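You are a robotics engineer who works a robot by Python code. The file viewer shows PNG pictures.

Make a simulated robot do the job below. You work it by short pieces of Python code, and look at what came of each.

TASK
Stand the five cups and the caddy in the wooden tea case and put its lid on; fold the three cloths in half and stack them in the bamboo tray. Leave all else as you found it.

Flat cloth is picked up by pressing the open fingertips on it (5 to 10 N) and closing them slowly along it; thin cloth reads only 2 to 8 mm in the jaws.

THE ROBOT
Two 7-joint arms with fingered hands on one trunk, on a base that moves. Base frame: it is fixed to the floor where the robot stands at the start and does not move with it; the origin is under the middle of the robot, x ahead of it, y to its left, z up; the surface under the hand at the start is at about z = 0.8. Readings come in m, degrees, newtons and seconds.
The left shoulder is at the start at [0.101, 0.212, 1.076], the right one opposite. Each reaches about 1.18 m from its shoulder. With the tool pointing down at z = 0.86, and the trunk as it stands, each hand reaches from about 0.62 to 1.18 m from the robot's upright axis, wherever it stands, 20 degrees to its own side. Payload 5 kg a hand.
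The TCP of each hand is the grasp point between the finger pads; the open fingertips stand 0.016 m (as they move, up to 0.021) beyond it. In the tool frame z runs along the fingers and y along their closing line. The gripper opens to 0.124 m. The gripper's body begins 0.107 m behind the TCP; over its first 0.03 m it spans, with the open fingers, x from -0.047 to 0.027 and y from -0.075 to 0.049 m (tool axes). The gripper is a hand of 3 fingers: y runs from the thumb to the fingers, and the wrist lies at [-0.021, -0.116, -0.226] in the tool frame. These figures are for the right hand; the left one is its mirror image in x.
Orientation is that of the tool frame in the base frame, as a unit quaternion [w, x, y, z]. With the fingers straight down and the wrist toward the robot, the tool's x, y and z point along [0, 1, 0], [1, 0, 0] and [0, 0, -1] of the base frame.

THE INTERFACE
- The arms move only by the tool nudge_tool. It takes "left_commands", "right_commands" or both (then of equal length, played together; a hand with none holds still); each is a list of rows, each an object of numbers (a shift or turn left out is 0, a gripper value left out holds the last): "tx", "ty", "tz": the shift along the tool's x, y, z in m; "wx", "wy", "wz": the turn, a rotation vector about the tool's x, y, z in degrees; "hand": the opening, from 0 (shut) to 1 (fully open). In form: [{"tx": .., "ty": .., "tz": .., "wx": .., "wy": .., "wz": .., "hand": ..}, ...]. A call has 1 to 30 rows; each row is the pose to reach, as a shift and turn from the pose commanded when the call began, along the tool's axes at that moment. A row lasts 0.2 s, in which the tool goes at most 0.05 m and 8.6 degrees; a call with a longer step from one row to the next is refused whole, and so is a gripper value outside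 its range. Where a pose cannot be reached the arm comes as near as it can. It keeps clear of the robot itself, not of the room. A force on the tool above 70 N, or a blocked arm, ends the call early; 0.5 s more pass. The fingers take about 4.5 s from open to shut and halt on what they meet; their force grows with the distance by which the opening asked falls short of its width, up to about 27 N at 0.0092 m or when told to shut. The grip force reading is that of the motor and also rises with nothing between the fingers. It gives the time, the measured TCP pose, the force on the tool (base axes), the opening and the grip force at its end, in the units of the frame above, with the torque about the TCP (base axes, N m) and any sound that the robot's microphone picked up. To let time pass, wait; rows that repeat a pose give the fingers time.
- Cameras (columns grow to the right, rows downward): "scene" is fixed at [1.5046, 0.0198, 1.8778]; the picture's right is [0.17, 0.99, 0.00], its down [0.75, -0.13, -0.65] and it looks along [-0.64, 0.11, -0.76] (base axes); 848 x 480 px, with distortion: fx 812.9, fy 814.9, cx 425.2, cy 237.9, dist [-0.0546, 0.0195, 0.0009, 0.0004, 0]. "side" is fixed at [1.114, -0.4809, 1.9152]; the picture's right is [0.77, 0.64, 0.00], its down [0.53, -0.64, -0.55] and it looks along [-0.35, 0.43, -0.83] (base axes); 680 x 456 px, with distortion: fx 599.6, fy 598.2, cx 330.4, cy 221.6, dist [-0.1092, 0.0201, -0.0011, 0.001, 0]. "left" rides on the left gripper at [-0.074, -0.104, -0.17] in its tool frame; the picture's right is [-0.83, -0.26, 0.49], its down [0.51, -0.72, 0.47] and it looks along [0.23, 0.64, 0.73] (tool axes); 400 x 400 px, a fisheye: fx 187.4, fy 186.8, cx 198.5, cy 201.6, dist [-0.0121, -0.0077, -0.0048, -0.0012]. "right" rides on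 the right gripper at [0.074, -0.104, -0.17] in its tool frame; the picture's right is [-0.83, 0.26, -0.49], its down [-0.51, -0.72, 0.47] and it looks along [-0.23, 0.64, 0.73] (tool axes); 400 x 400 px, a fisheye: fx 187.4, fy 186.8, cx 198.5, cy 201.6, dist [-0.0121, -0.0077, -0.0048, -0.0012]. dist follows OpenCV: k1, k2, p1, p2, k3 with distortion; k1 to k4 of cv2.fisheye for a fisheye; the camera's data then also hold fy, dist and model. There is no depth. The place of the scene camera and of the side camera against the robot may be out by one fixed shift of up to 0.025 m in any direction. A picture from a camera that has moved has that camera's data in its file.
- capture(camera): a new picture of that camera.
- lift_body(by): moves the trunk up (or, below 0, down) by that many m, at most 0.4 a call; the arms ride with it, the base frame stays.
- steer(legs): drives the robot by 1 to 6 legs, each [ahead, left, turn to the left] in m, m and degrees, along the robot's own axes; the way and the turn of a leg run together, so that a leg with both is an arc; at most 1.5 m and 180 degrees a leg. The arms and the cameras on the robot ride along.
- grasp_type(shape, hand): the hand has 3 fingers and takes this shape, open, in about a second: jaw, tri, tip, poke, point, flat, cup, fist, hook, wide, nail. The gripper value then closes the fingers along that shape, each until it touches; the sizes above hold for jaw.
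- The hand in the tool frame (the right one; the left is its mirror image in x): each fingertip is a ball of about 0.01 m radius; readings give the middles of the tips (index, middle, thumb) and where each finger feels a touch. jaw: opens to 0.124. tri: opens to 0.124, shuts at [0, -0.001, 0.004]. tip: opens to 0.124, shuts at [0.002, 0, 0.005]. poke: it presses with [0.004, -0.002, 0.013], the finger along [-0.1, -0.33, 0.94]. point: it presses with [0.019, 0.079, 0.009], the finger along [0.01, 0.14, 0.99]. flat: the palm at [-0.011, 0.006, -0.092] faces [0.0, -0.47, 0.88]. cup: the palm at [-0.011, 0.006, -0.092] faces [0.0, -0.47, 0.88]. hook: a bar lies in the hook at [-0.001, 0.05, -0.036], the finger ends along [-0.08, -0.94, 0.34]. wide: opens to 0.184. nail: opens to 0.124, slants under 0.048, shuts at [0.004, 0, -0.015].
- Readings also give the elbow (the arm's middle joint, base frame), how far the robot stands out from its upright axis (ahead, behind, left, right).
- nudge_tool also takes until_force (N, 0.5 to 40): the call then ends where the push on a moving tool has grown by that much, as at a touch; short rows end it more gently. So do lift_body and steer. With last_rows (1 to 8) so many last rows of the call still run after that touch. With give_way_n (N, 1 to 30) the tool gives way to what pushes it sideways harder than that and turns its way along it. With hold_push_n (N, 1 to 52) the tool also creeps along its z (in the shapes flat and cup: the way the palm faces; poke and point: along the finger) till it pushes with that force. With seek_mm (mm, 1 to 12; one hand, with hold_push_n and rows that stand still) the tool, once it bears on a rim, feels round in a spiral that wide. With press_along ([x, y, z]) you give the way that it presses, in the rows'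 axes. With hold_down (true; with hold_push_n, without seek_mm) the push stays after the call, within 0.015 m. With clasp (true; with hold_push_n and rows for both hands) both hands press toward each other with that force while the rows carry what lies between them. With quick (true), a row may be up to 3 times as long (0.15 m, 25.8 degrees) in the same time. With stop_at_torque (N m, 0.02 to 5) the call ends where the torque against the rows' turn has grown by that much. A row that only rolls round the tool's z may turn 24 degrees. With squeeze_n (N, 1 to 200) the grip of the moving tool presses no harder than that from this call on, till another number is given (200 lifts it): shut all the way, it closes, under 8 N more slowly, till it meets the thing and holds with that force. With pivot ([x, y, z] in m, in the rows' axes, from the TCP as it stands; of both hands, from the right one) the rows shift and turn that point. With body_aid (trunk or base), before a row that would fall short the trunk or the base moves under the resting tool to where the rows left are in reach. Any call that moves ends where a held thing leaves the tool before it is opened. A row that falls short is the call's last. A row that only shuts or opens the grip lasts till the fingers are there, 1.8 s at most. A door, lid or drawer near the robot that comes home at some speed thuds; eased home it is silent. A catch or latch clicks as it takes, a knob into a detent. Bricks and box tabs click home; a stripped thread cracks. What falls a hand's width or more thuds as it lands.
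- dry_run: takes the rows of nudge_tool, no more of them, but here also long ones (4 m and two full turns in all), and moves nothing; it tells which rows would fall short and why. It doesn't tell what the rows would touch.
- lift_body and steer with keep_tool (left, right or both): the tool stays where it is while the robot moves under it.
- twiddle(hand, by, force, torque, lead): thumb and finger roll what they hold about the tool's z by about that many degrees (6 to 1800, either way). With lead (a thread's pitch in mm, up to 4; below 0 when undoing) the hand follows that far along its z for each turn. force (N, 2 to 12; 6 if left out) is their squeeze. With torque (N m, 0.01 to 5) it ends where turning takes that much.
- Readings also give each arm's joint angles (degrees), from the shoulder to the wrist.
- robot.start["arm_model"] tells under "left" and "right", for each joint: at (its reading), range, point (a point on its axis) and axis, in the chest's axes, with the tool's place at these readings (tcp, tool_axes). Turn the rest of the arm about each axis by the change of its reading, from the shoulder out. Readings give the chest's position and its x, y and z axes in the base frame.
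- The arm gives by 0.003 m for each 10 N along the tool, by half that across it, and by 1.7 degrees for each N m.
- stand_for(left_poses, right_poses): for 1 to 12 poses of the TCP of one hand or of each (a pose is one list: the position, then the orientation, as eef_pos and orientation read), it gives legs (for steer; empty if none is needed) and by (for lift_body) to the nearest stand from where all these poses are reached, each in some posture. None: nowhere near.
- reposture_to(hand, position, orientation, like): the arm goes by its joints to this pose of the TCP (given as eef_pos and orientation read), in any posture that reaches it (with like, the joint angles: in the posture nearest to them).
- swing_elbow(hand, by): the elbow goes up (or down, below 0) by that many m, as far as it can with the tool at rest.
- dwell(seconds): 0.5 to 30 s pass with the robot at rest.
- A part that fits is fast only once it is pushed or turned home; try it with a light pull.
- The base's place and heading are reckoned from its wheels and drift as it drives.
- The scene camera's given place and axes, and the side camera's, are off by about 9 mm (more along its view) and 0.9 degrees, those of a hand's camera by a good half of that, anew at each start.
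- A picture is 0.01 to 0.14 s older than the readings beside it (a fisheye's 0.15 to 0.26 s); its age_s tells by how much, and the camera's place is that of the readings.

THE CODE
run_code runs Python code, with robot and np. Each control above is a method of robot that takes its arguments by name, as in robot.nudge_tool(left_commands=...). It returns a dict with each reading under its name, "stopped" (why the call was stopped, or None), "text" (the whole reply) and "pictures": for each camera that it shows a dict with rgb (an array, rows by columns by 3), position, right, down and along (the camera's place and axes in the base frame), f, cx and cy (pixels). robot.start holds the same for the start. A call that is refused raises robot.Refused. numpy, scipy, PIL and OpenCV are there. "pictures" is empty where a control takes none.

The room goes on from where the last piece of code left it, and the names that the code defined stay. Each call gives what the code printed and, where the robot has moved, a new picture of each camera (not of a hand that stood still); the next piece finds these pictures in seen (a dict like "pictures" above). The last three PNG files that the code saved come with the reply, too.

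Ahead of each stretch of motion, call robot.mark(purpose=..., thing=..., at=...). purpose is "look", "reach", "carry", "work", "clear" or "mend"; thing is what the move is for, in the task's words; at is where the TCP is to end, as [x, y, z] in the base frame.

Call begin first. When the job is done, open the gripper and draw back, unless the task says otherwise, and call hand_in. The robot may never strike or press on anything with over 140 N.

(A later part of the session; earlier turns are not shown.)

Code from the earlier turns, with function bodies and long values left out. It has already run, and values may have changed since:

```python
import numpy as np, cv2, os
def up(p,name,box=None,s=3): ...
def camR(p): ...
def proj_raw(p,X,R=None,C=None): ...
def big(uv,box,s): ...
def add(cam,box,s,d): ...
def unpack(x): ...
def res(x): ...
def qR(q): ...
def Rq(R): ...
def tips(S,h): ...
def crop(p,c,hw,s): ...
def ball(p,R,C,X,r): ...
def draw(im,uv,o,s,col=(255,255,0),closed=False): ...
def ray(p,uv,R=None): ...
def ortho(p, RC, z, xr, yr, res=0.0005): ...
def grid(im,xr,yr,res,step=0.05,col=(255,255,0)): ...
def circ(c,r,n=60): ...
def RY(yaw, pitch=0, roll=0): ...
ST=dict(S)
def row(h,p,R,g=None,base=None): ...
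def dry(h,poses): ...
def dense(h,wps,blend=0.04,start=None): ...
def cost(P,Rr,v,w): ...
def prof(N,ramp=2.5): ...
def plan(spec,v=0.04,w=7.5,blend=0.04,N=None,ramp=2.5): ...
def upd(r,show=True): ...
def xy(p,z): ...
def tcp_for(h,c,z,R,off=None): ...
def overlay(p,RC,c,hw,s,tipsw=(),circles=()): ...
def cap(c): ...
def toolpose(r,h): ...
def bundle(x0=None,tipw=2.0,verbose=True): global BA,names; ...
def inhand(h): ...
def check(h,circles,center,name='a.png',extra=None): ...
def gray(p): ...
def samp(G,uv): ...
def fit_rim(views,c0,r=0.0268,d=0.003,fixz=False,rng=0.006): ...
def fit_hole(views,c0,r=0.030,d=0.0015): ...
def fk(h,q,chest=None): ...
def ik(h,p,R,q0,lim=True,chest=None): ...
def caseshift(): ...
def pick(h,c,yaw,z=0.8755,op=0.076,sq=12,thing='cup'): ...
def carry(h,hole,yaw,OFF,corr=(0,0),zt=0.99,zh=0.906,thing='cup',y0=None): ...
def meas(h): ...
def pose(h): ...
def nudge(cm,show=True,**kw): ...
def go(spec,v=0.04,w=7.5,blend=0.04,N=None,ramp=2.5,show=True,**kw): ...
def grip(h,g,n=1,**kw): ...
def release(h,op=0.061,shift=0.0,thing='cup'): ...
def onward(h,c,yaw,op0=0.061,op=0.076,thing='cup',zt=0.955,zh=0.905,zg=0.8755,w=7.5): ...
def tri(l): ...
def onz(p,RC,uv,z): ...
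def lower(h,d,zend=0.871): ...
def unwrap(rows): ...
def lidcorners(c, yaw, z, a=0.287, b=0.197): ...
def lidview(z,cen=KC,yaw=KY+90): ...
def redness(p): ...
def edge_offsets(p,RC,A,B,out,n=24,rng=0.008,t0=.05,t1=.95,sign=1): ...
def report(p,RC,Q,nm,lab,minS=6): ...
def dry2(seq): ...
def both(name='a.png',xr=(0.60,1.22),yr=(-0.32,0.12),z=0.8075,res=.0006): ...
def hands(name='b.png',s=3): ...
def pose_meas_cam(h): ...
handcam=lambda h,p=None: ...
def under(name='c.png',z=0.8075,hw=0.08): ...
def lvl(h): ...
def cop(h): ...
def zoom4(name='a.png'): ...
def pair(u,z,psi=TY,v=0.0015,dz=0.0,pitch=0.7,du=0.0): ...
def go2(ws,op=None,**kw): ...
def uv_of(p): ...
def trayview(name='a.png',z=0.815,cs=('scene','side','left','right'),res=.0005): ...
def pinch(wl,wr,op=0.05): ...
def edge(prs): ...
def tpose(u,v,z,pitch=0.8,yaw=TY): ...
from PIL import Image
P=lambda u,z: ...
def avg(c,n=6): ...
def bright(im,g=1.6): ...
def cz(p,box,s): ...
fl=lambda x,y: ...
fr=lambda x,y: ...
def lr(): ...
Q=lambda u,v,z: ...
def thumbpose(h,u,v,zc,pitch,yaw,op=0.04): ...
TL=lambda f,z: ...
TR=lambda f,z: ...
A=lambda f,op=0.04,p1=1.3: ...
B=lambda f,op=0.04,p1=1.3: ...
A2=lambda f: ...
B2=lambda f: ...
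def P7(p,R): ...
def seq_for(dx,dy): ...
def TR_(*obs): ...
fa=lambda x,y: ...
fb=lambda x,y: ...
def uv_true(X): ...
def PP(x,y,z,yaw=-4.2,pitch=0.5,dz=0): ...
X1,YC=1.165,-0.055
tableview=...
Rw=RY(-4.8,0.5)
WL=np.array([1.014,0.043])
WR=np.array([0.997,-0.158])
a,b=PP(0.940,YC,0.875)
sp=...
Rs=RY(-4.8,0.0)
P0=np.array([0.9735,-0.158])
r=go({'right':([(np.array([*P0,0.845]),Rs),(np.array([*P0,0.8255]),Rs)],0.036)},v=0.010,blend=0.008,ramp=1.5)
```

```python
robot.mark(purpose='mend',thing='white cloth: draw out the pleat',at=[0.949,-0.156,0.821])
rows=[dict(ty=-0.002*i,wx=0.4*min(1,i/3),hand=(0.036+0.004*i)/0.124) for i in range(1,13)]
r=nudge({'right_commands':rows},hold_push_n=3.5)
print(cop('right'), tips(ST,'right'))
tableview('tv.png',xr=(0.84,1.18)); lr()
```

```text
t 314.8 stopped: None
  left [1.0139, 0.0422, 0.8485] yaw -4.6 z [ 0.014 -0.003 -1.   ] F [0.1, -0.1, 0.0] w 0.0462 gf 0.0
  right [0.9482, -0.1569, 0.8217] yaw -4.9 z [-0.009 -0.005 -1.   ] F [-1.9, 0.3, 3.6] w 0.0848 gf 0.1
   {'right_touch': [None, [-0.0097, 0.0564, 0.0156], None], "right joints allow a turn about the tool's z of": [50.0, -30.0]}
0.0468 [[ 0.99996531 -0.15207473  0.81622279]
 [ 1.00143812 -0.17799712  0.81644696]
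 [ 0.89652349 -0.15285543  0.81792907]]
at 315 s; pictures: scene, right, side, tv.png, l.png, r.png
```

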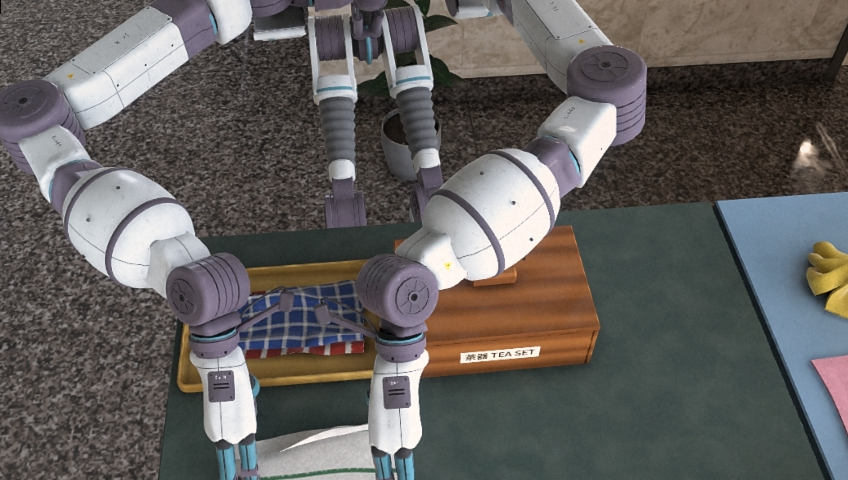

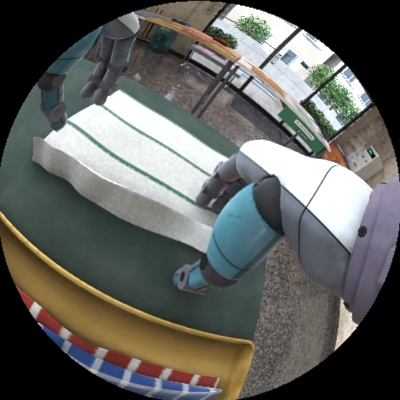

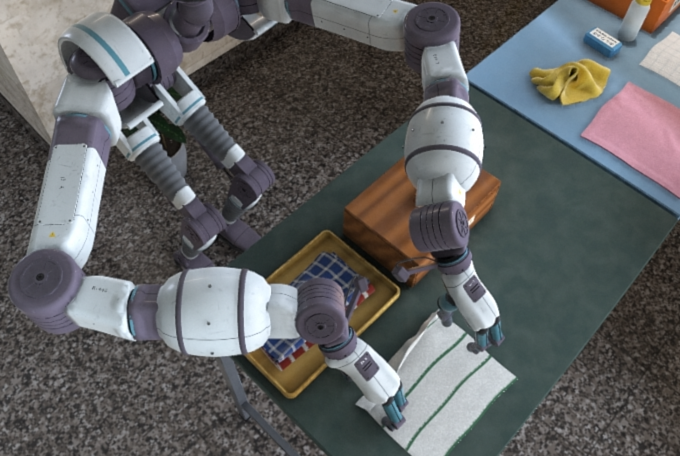

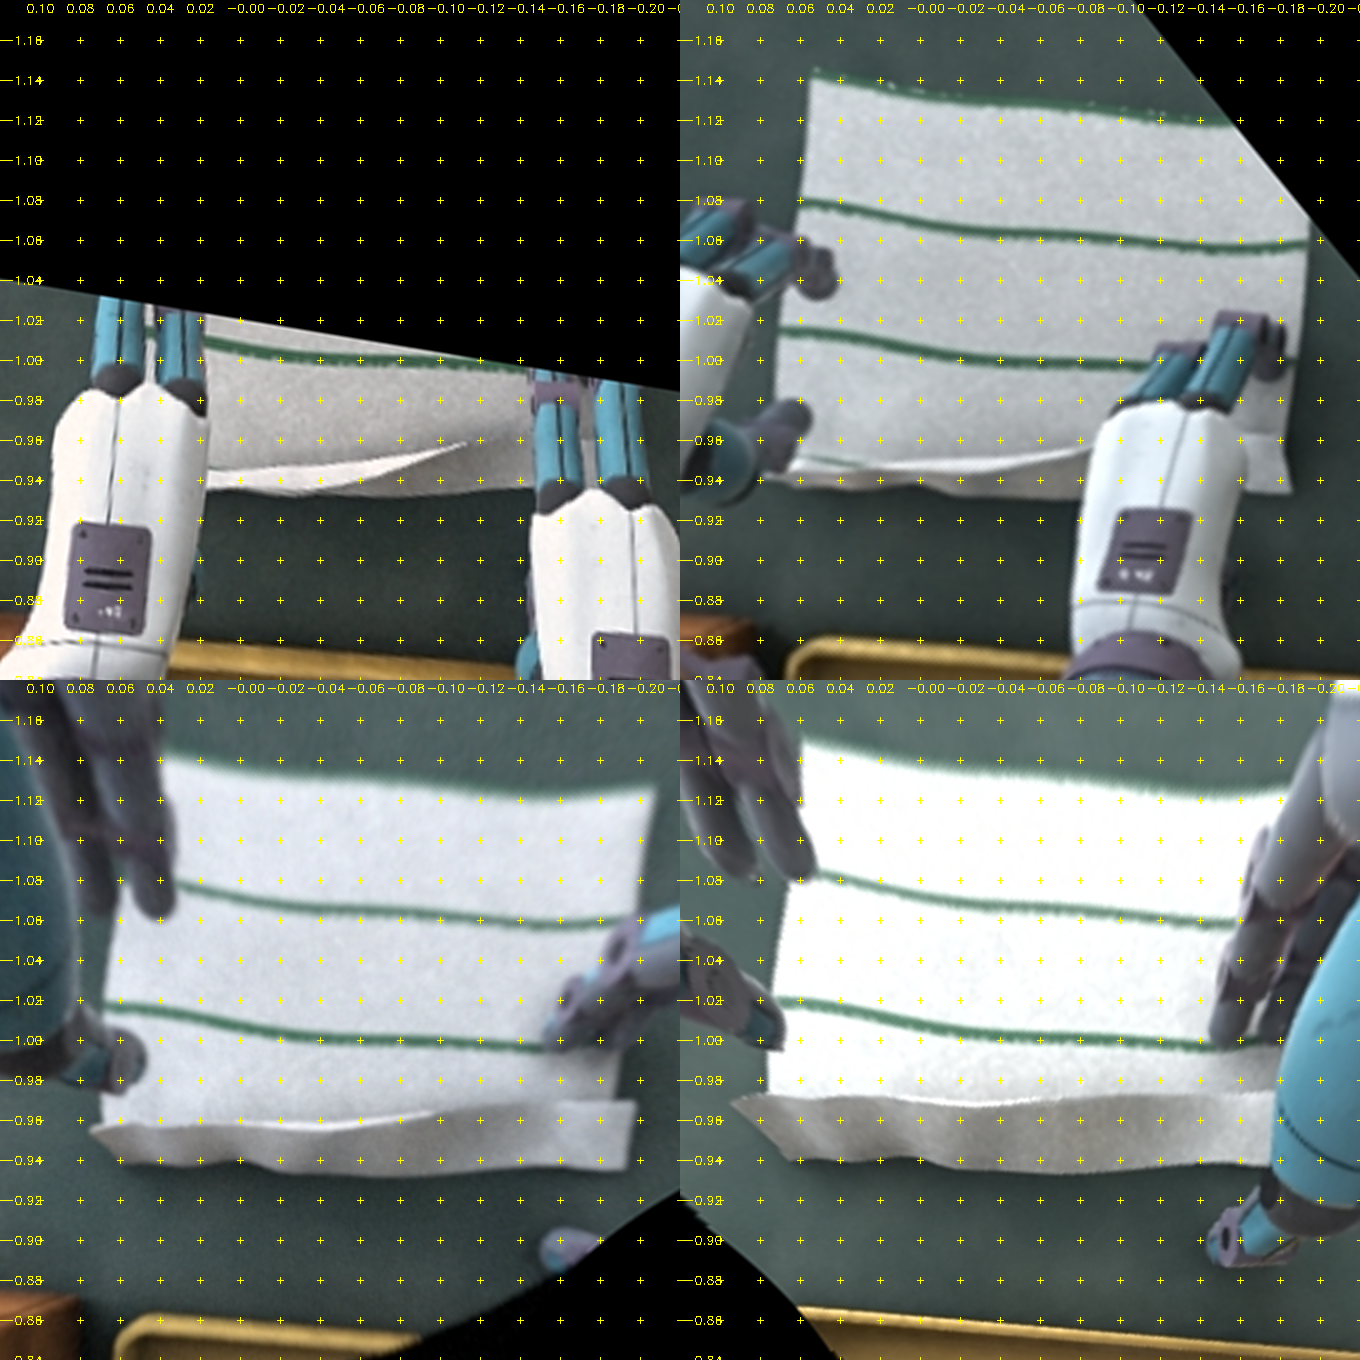

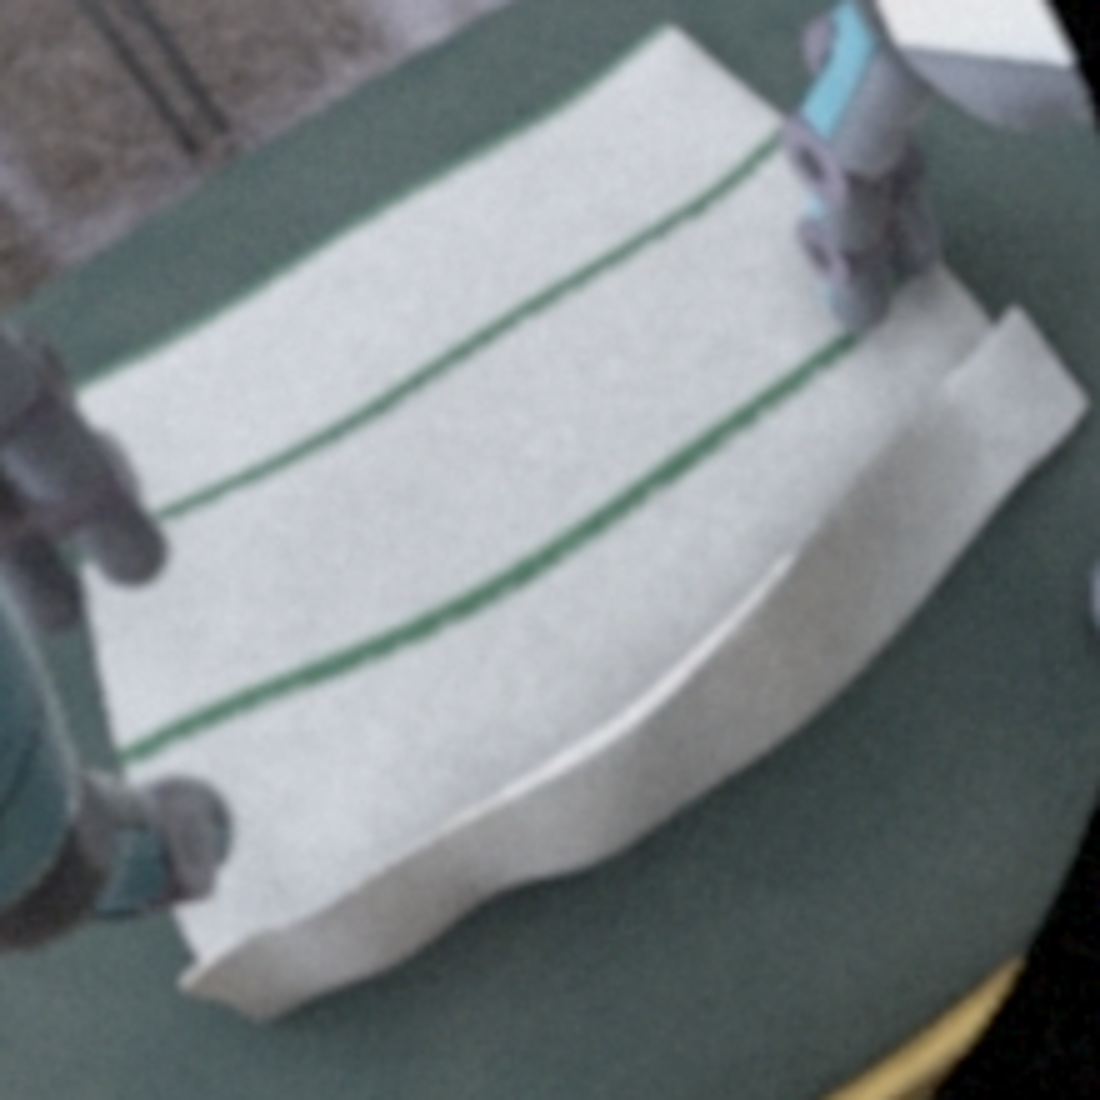

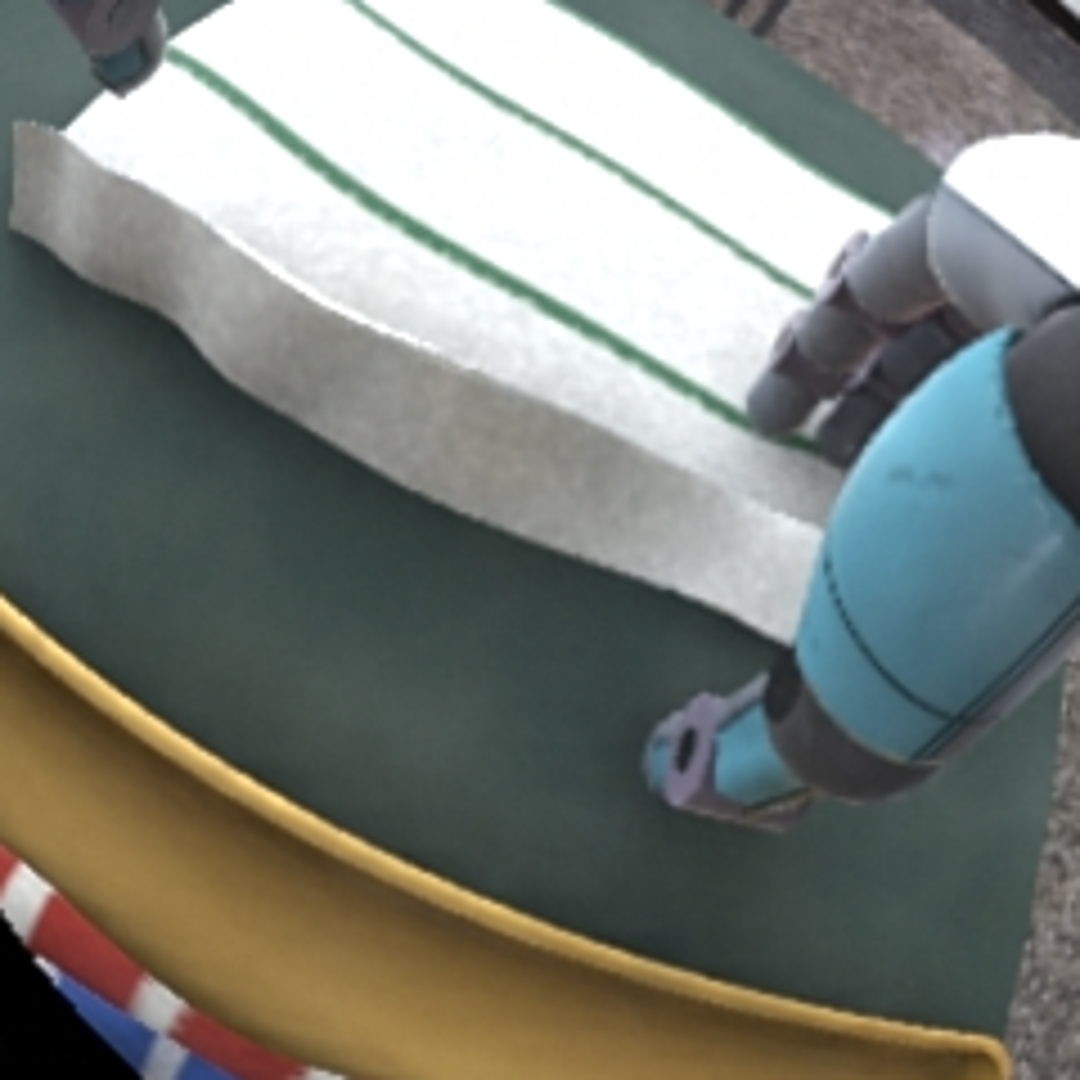

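```python
robot.mark(purpose='reach',thing='white cloth: middle stripe',at=[0.997,-0.160,0.823])
Rr=RY(-4.8,0.3); Rl=RY(-4.8,0.5)
wr=[(np.array([0.952,-0.157,0.845]),Rr),(np.array([1.012,-0.161,0.845]),Rr),(np.array([1.013,-0.161,0.8262]),Rr),(np.array([0.9972,-0.1597,0.8252]),Rr)]
wl=[(np.array([1.0145,0.0412,0.8245]),Rl)]
cm=plan({'right':(wr,0.042),'left':(wl,0.046)},v=0.012,blend=0.008,N=14)
for rw in cm['right_commands']: print(np.round(pose('right')[0]+pose('right')[1]@[rw['tx'],rw['ty'],rw['tz']],4))
r=nudge(cm)
print(tips(ST,'left'),tips(ST,'right'))
tableview('tv.png',xr=(0.84,1.18)); lr()
```

```text
[ 0.9486 -0.1569  0.8244]
[ 0.9497 -0.1569  0.8308]
[ 0.9514 -0.157   0.8398]
[ 0.9584 -0.1574  0.8449]
[ 0.9676 -0.158   0.845 ]
[ 0.9767 -0.1586  0.845 ]
[ 0.9859 -0.1593  0.845 ]
[ 0.995  -0.1599  0.845 ]
[ 1.0042 -0.1605  0.845 ]
[ 1.0117 -0.161   0.8407]
[ 1.0125 -0.161   0.8316]
[ 1.0063 -0.1604  0.8258]
[ 0.9999 -0.1599  0.8254]
[ 0.9972 -0.1597  0.8252]
t 317.9 stopped: None
  left [1.0145, 0.0402, 0.824] yaw -4.6 z [ 0.013 -0.002 -1.   ] F [0.2, -0.2, 0.0] w 0.0462 gf 0.0
  right [0.9975, -0.1601, 0.8239] yaw -4.9 z [ 0.004  0.001 -1.   ] F [-0.1, 0.7, 1.0] w 0.0413 gf 0.1
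   {"left joints allow a turn about the tool's z of": [90.0, -80.0], "right joints allow a turn about the tool's z of": [140.0, -20.0]}
[[1.04699392 0.02944386 0.81993178]
 [1.04815233 0.05362867 0.81939982]
 [0.98078782 0.04221958 0.82106905]] [[ 1.02738527 -0.1548478   0.8188349 ]
 [ 1.02683373 -0.17748398  0.81850468]
 [ 0.9659643  -0.15696616  0.82106824]]
at 318 s; pictures: scene, right, left, side, tv.png, l.png, r.png
```

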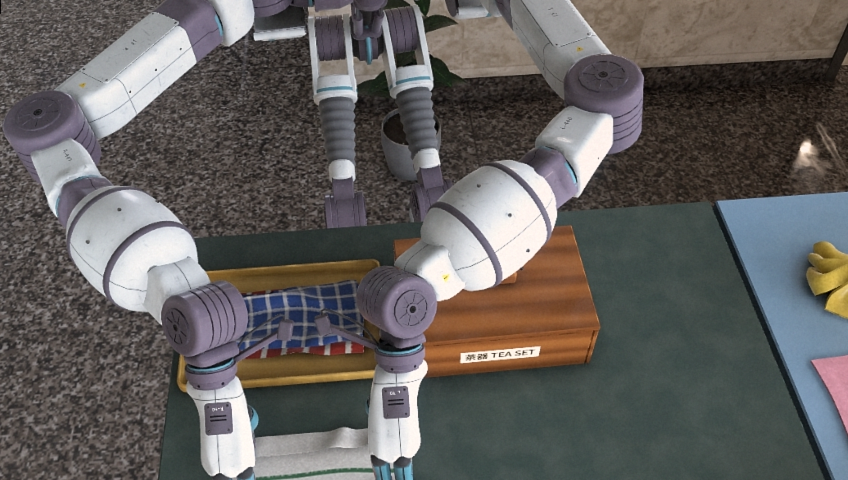

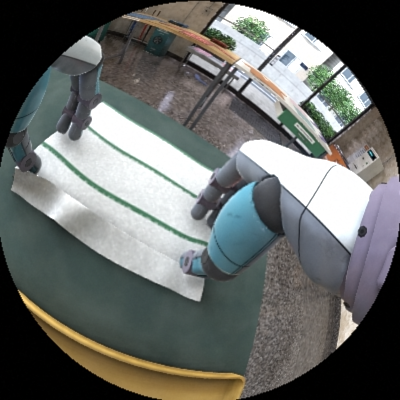

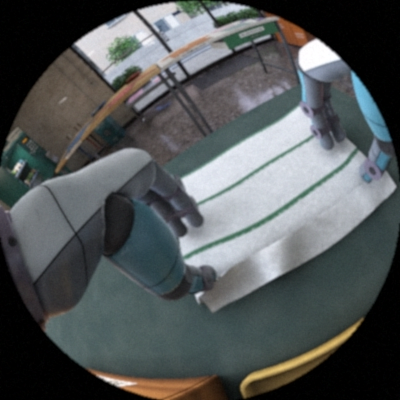

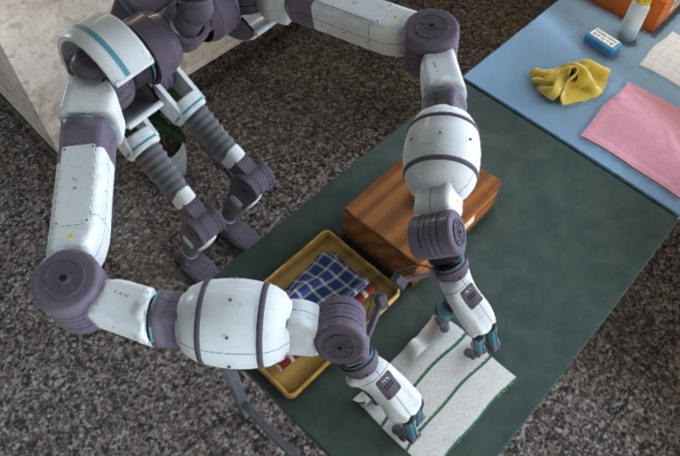

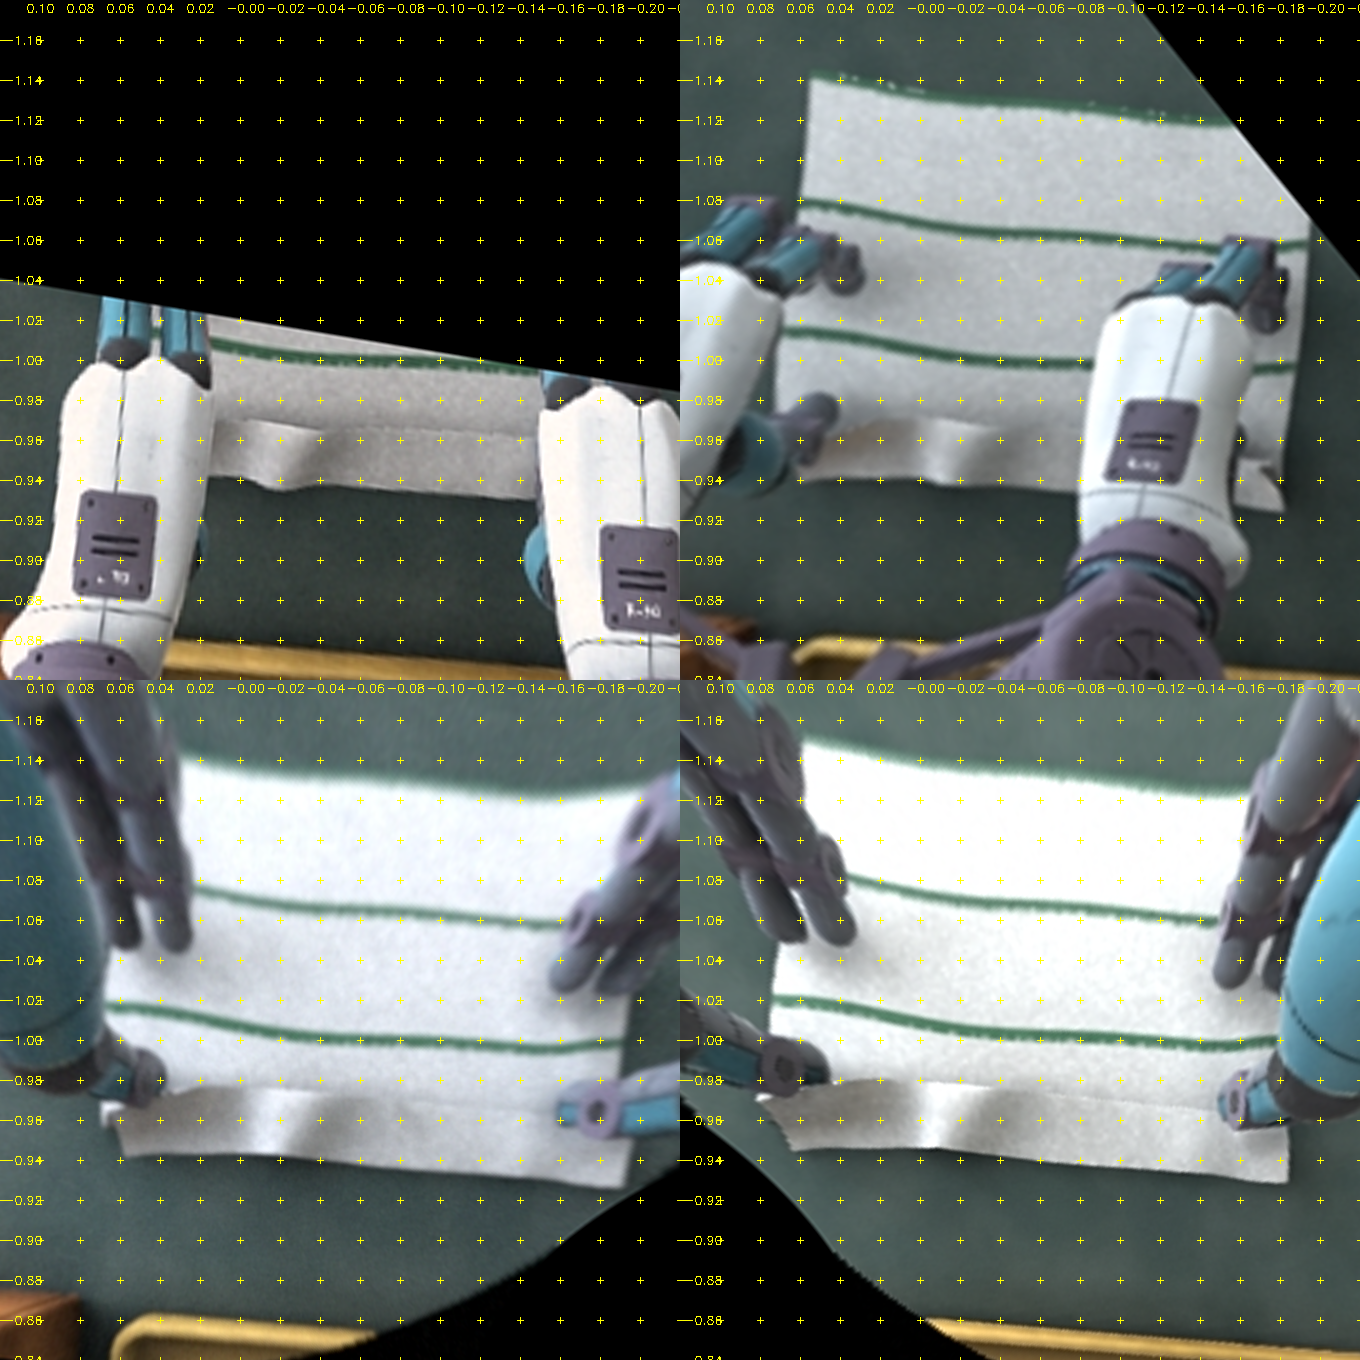

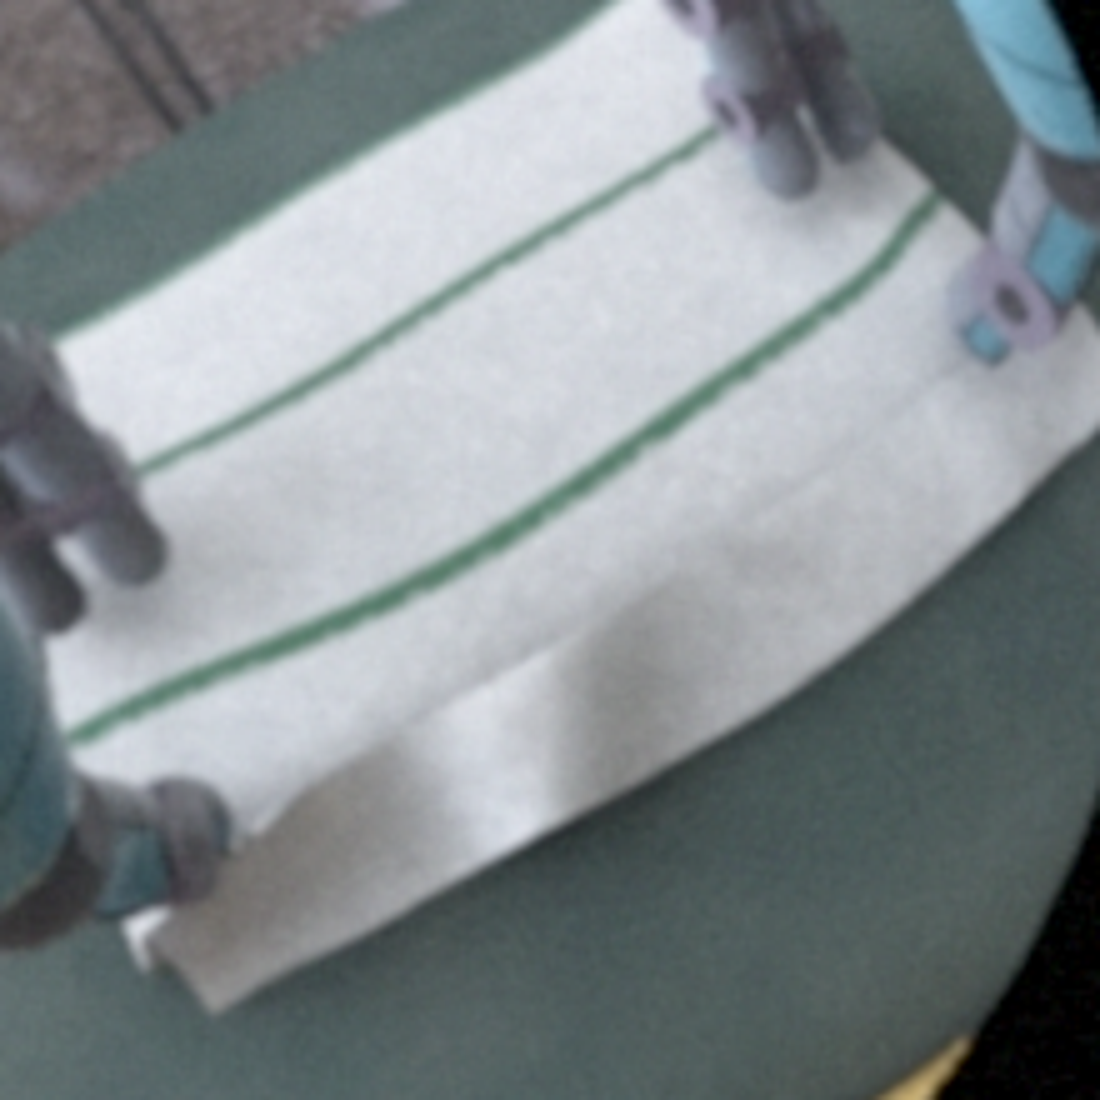

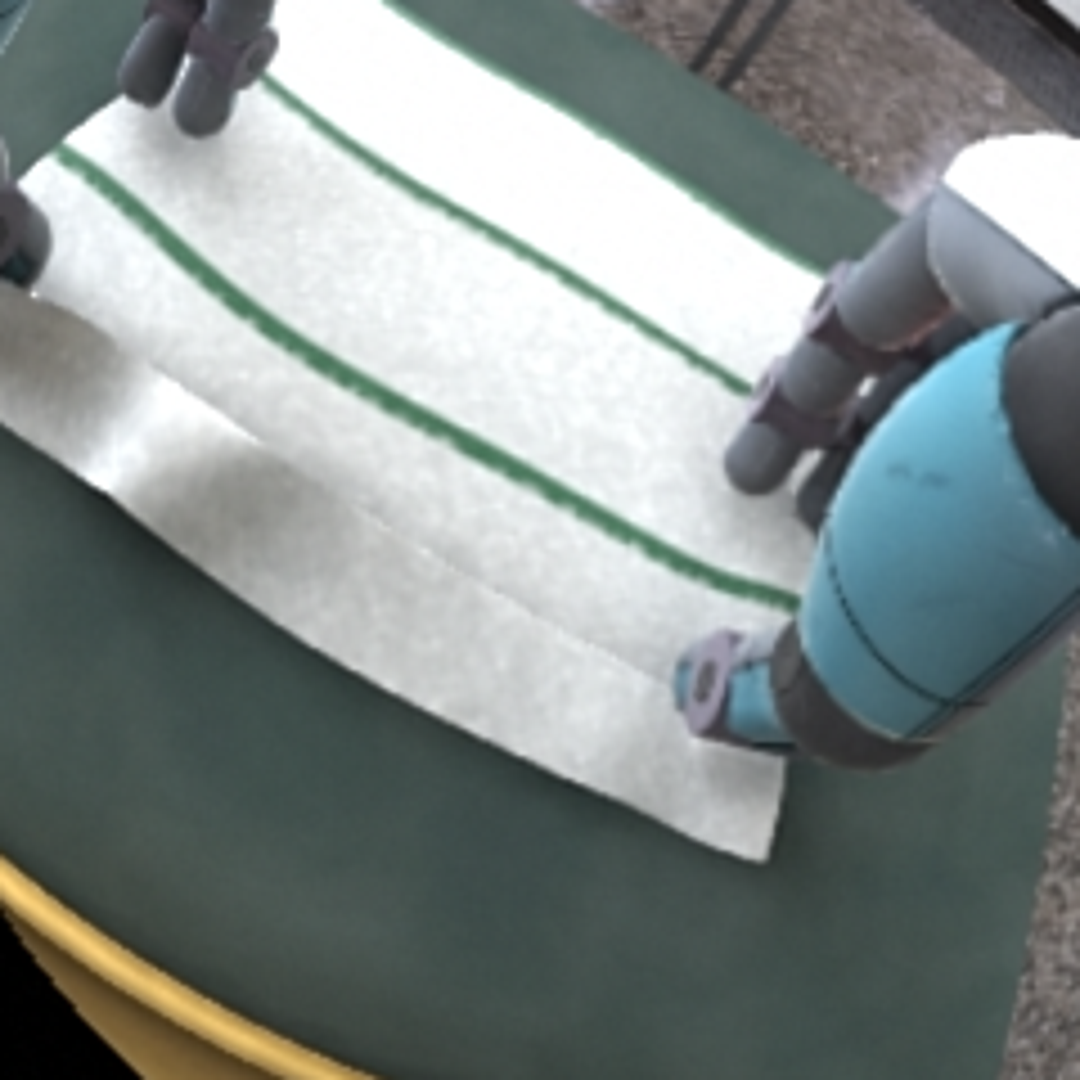

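```python
zoom4('a.png'); under('c.png')
p=avg('side') if 'avg' in globals() else cap('side')
im=p['rgb'] if isinstance(p,dict) else p
Image.fromarray(np.array(im).astype(np.uint8)[300:456,340:520]).resize((1080,936),Image.BICUBIC).save('b.png')
```

```text
at 318 s; pictures: a.png, c.png, b.png
```

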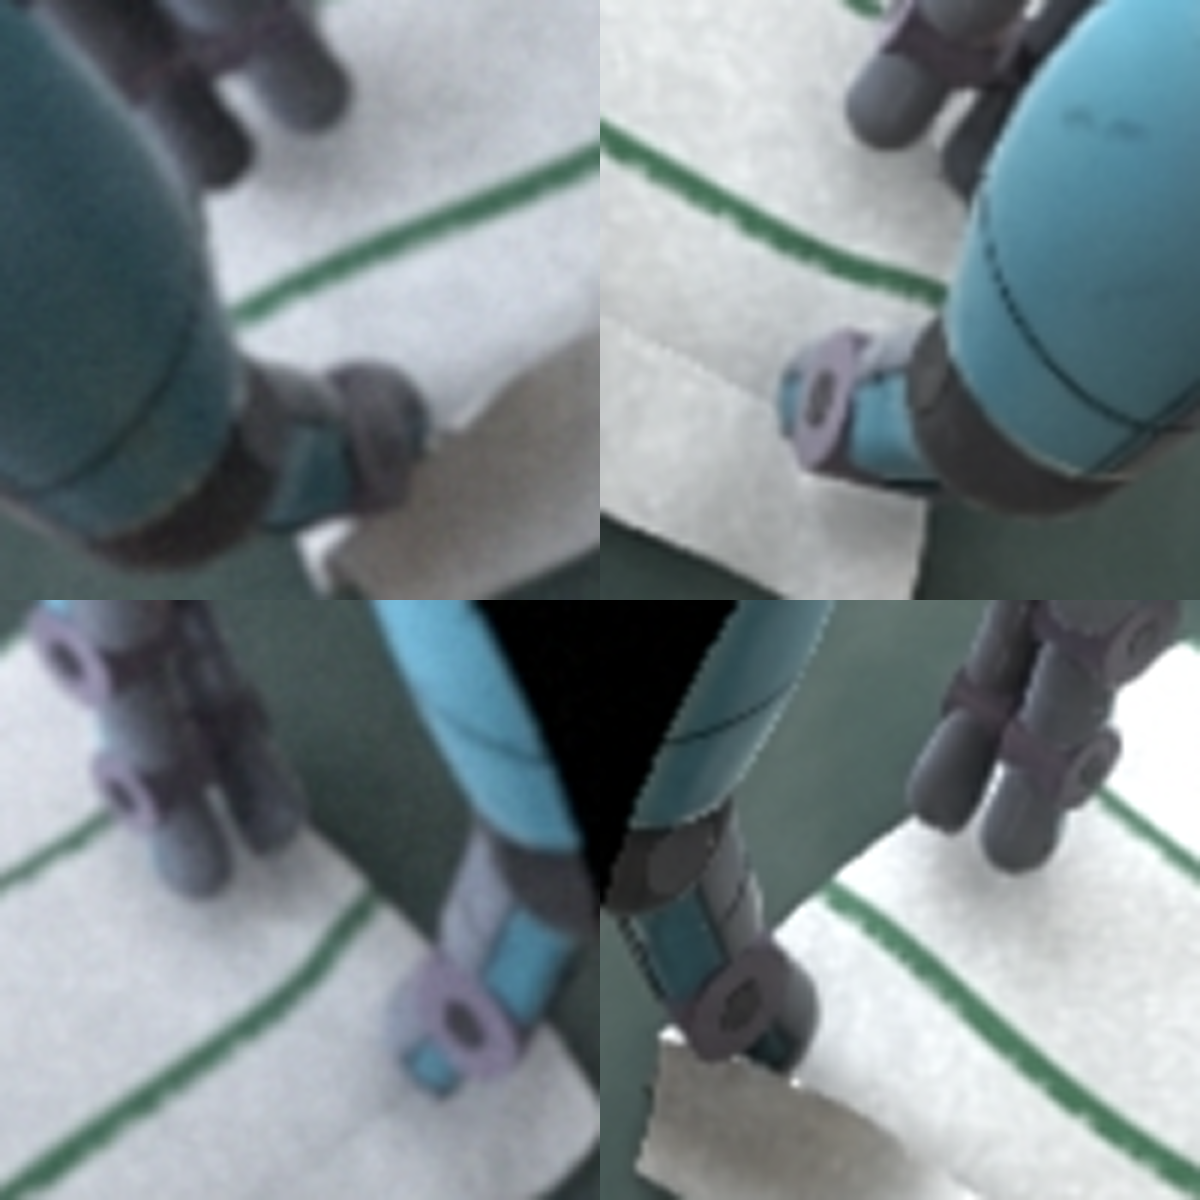

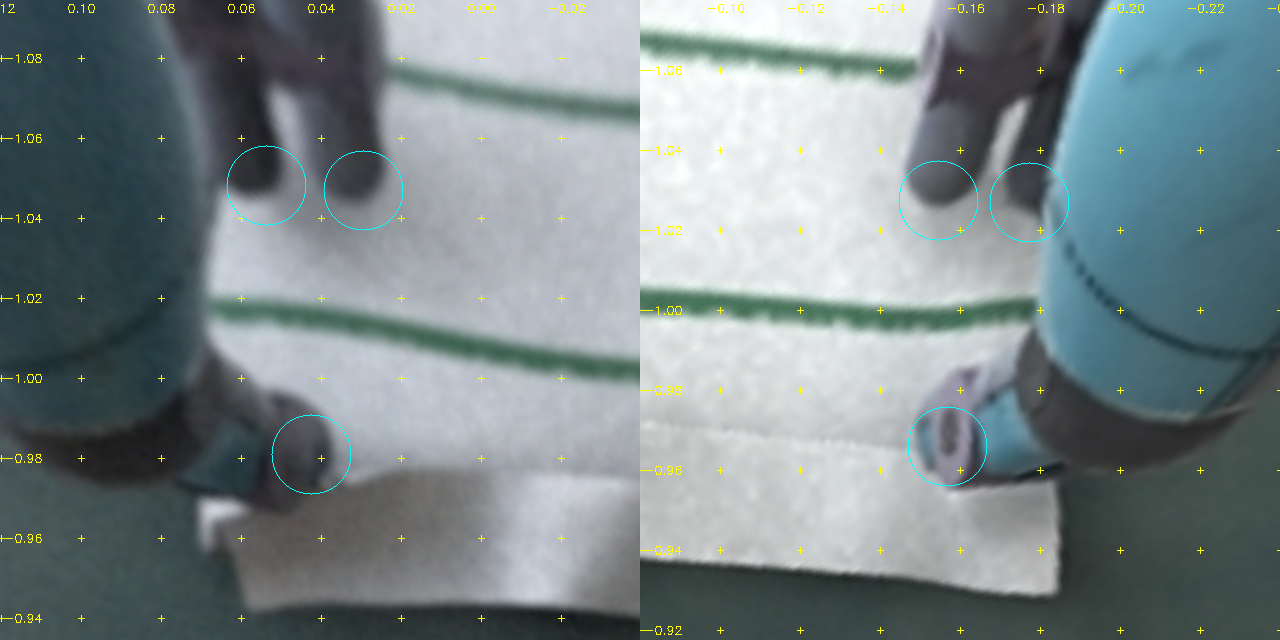

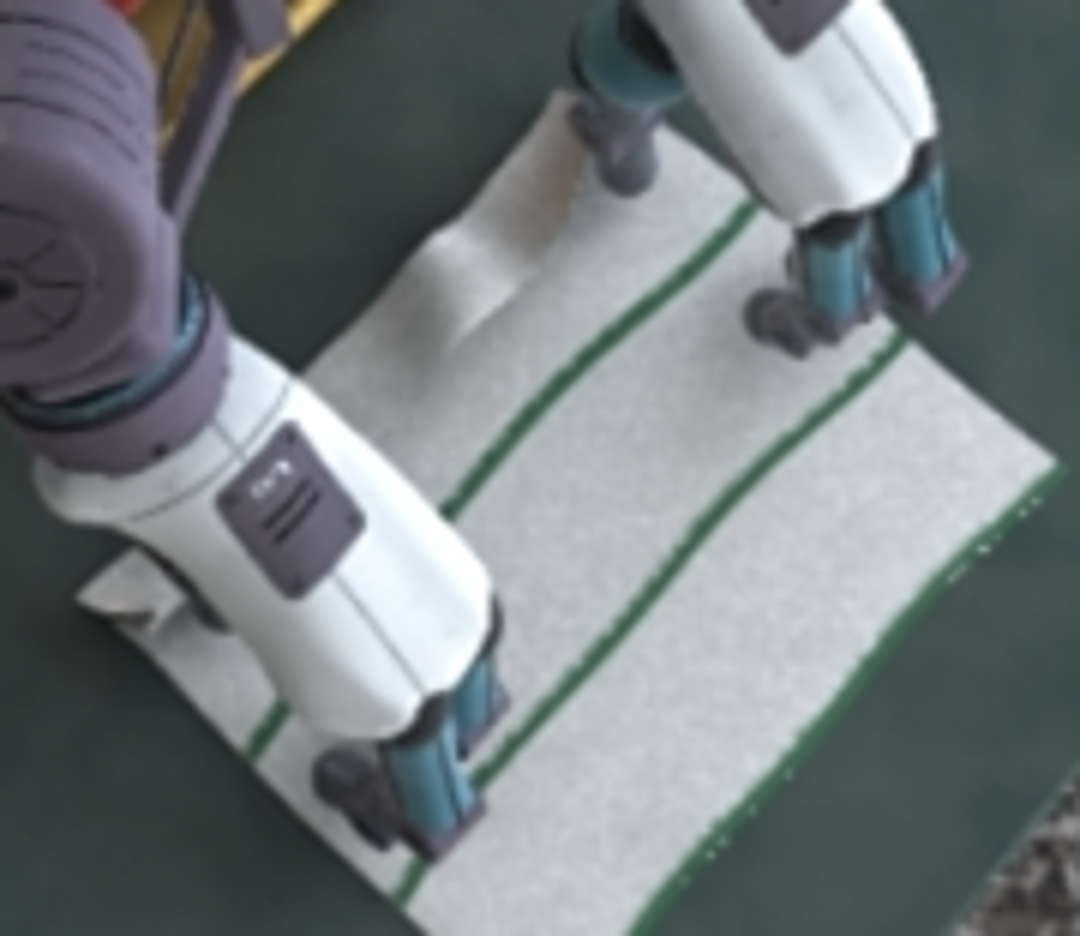

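```python
robot.mark(purpose='reach',thing='white cloth: press on its middle stripe',at=[0.9975,-0.160,0.820])
cm={'left_commands':[dict(tz=0.0035)]*5,'right_commands':[dict(tz=0.003,ty=0.0005)]*5}
r=nudge(cm,hold_push_n=7)
print(cop('left'),cop('right'))
print(tips(ST,'left'),tips(ST,'right'))
zoom4('a.png')
```

```text
t 319.8 stopped: None
  left [1.014, 0.0406, 0.8203] yaw -4.5 z [ 0.006 -0.    -1.   ] F [-0.1, 0.3, 7.5] w 0.0452 gf 0.2
  right [0.9976, -0.159, 0.8223] yaw -4.9 z [-0.001  0.004 -1.   ] F [0.0, 0.7, 8.6] w 0.0403 gf 0.1
   {'left_mean force': [0.13, 0.22, 7.34], 'left_touch': [None, None, [-0.0048, -0.0379, 0.0158]], 'right_mean force': [-0.03, 0.47, 7.27], "left joints allow a turn about the tool's z of": [90.0, -80.0], "right joints allow a turn about the tool's z of": [140.0, -20.0]}
-0.0385 -0.0291
[[1.04649484 0.02994288 0.81598597]
 [1.04813856 0.05228279 0.81559034]
 [0.97998082 0.04265149 0.81590716]] [[ 1.02875196 -0.15384375  0.81708381]
 [ 1.02702603 -0.17728368  0.81738515]
 [ 0.9673906  -0.15657089  0.81834756]]
at 320 s; pictures: scene, left, side, a.png
```

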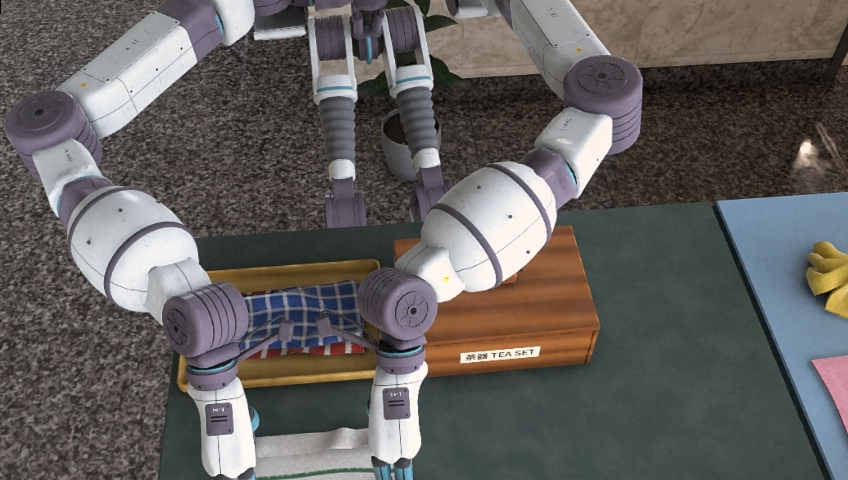

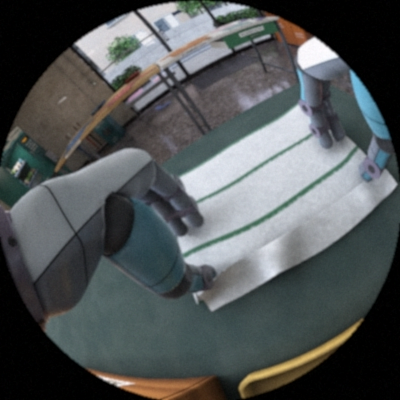

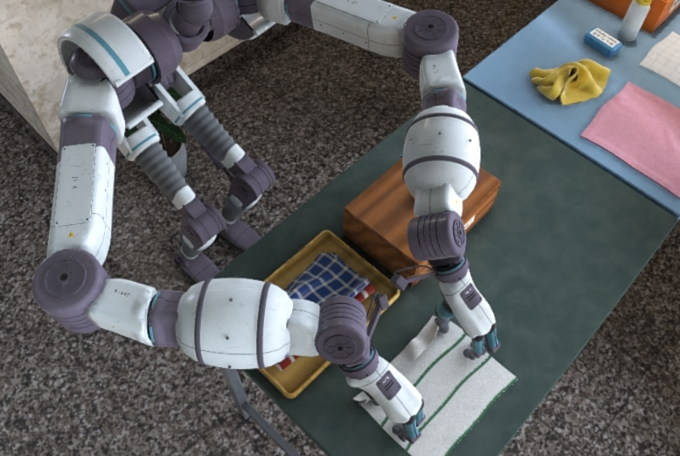

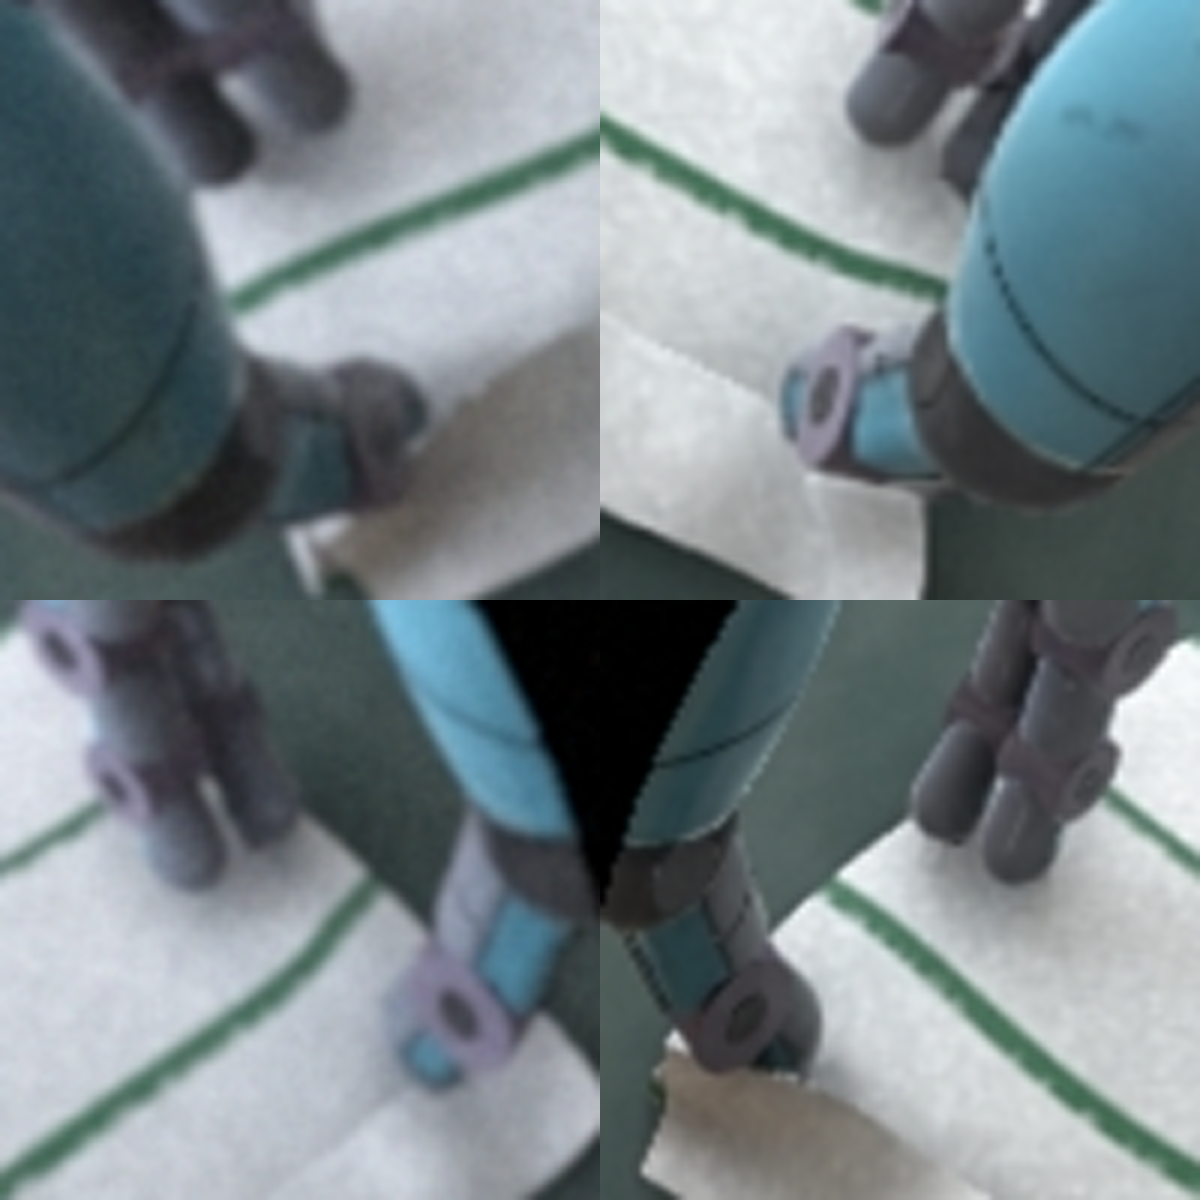

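```python
robot.mark(purpose='work',thing='white cloth: pinch it up on its middle stripe',at=[0.9975,-0.160,0.821])
cm={'left_commands':[dict(wx=1.2)]*4,'right_commands':[dict(wx=1.0)]*4}
r=nudge(cm,hold_push_n=7)
print(cop('left'),cop('right'))
print(tips(ST,'left'),tips(ST,'right'))
```

```text
t 320.9 stopped: None
  left [1.0146, 0.0404, 0.8201] yaw -4.5 z [-0.003  0.    -1.   ] F [0.2, 0.6, 7.0] w 0.0472 gf 0.0
  right [0.9982, -0.159, 0.8221] yaw -4.9 z [-0.007  0.005 -1.   ] F [-0.2, -0.1, 6.0] w 0.0422 gf 0.0
   {'left_mean force': [0.35, 0.1, 6.54], 'left_touch': [[-0.0132, 0.0343, 0.0163], None, None], 'right_mean force': [0.35, -0.12, 6.63], 'right_touch': [[0.014, 0.0316, 0.016], None, None], "left joints allow a turn about the tool's z of": [90.0, -80.0], "right joints allow a turn about the tool's z of": [130.0, -20.0]}
0.0353 0.0105
[[1.04625032 0.02970689 0.81500934]
 [1.04821866 0.05362638 0.81610641]
 [0.9805576  0.04385629 0.81729659]] [[ 1.02879657 -0.15299564  0.81721658]
 [ 1.02708469 -0.17743964  0.81731731]
 [ 0.96638989 -0.15623183  0.81803132]]
at 321 s; pictures: scene, side
```

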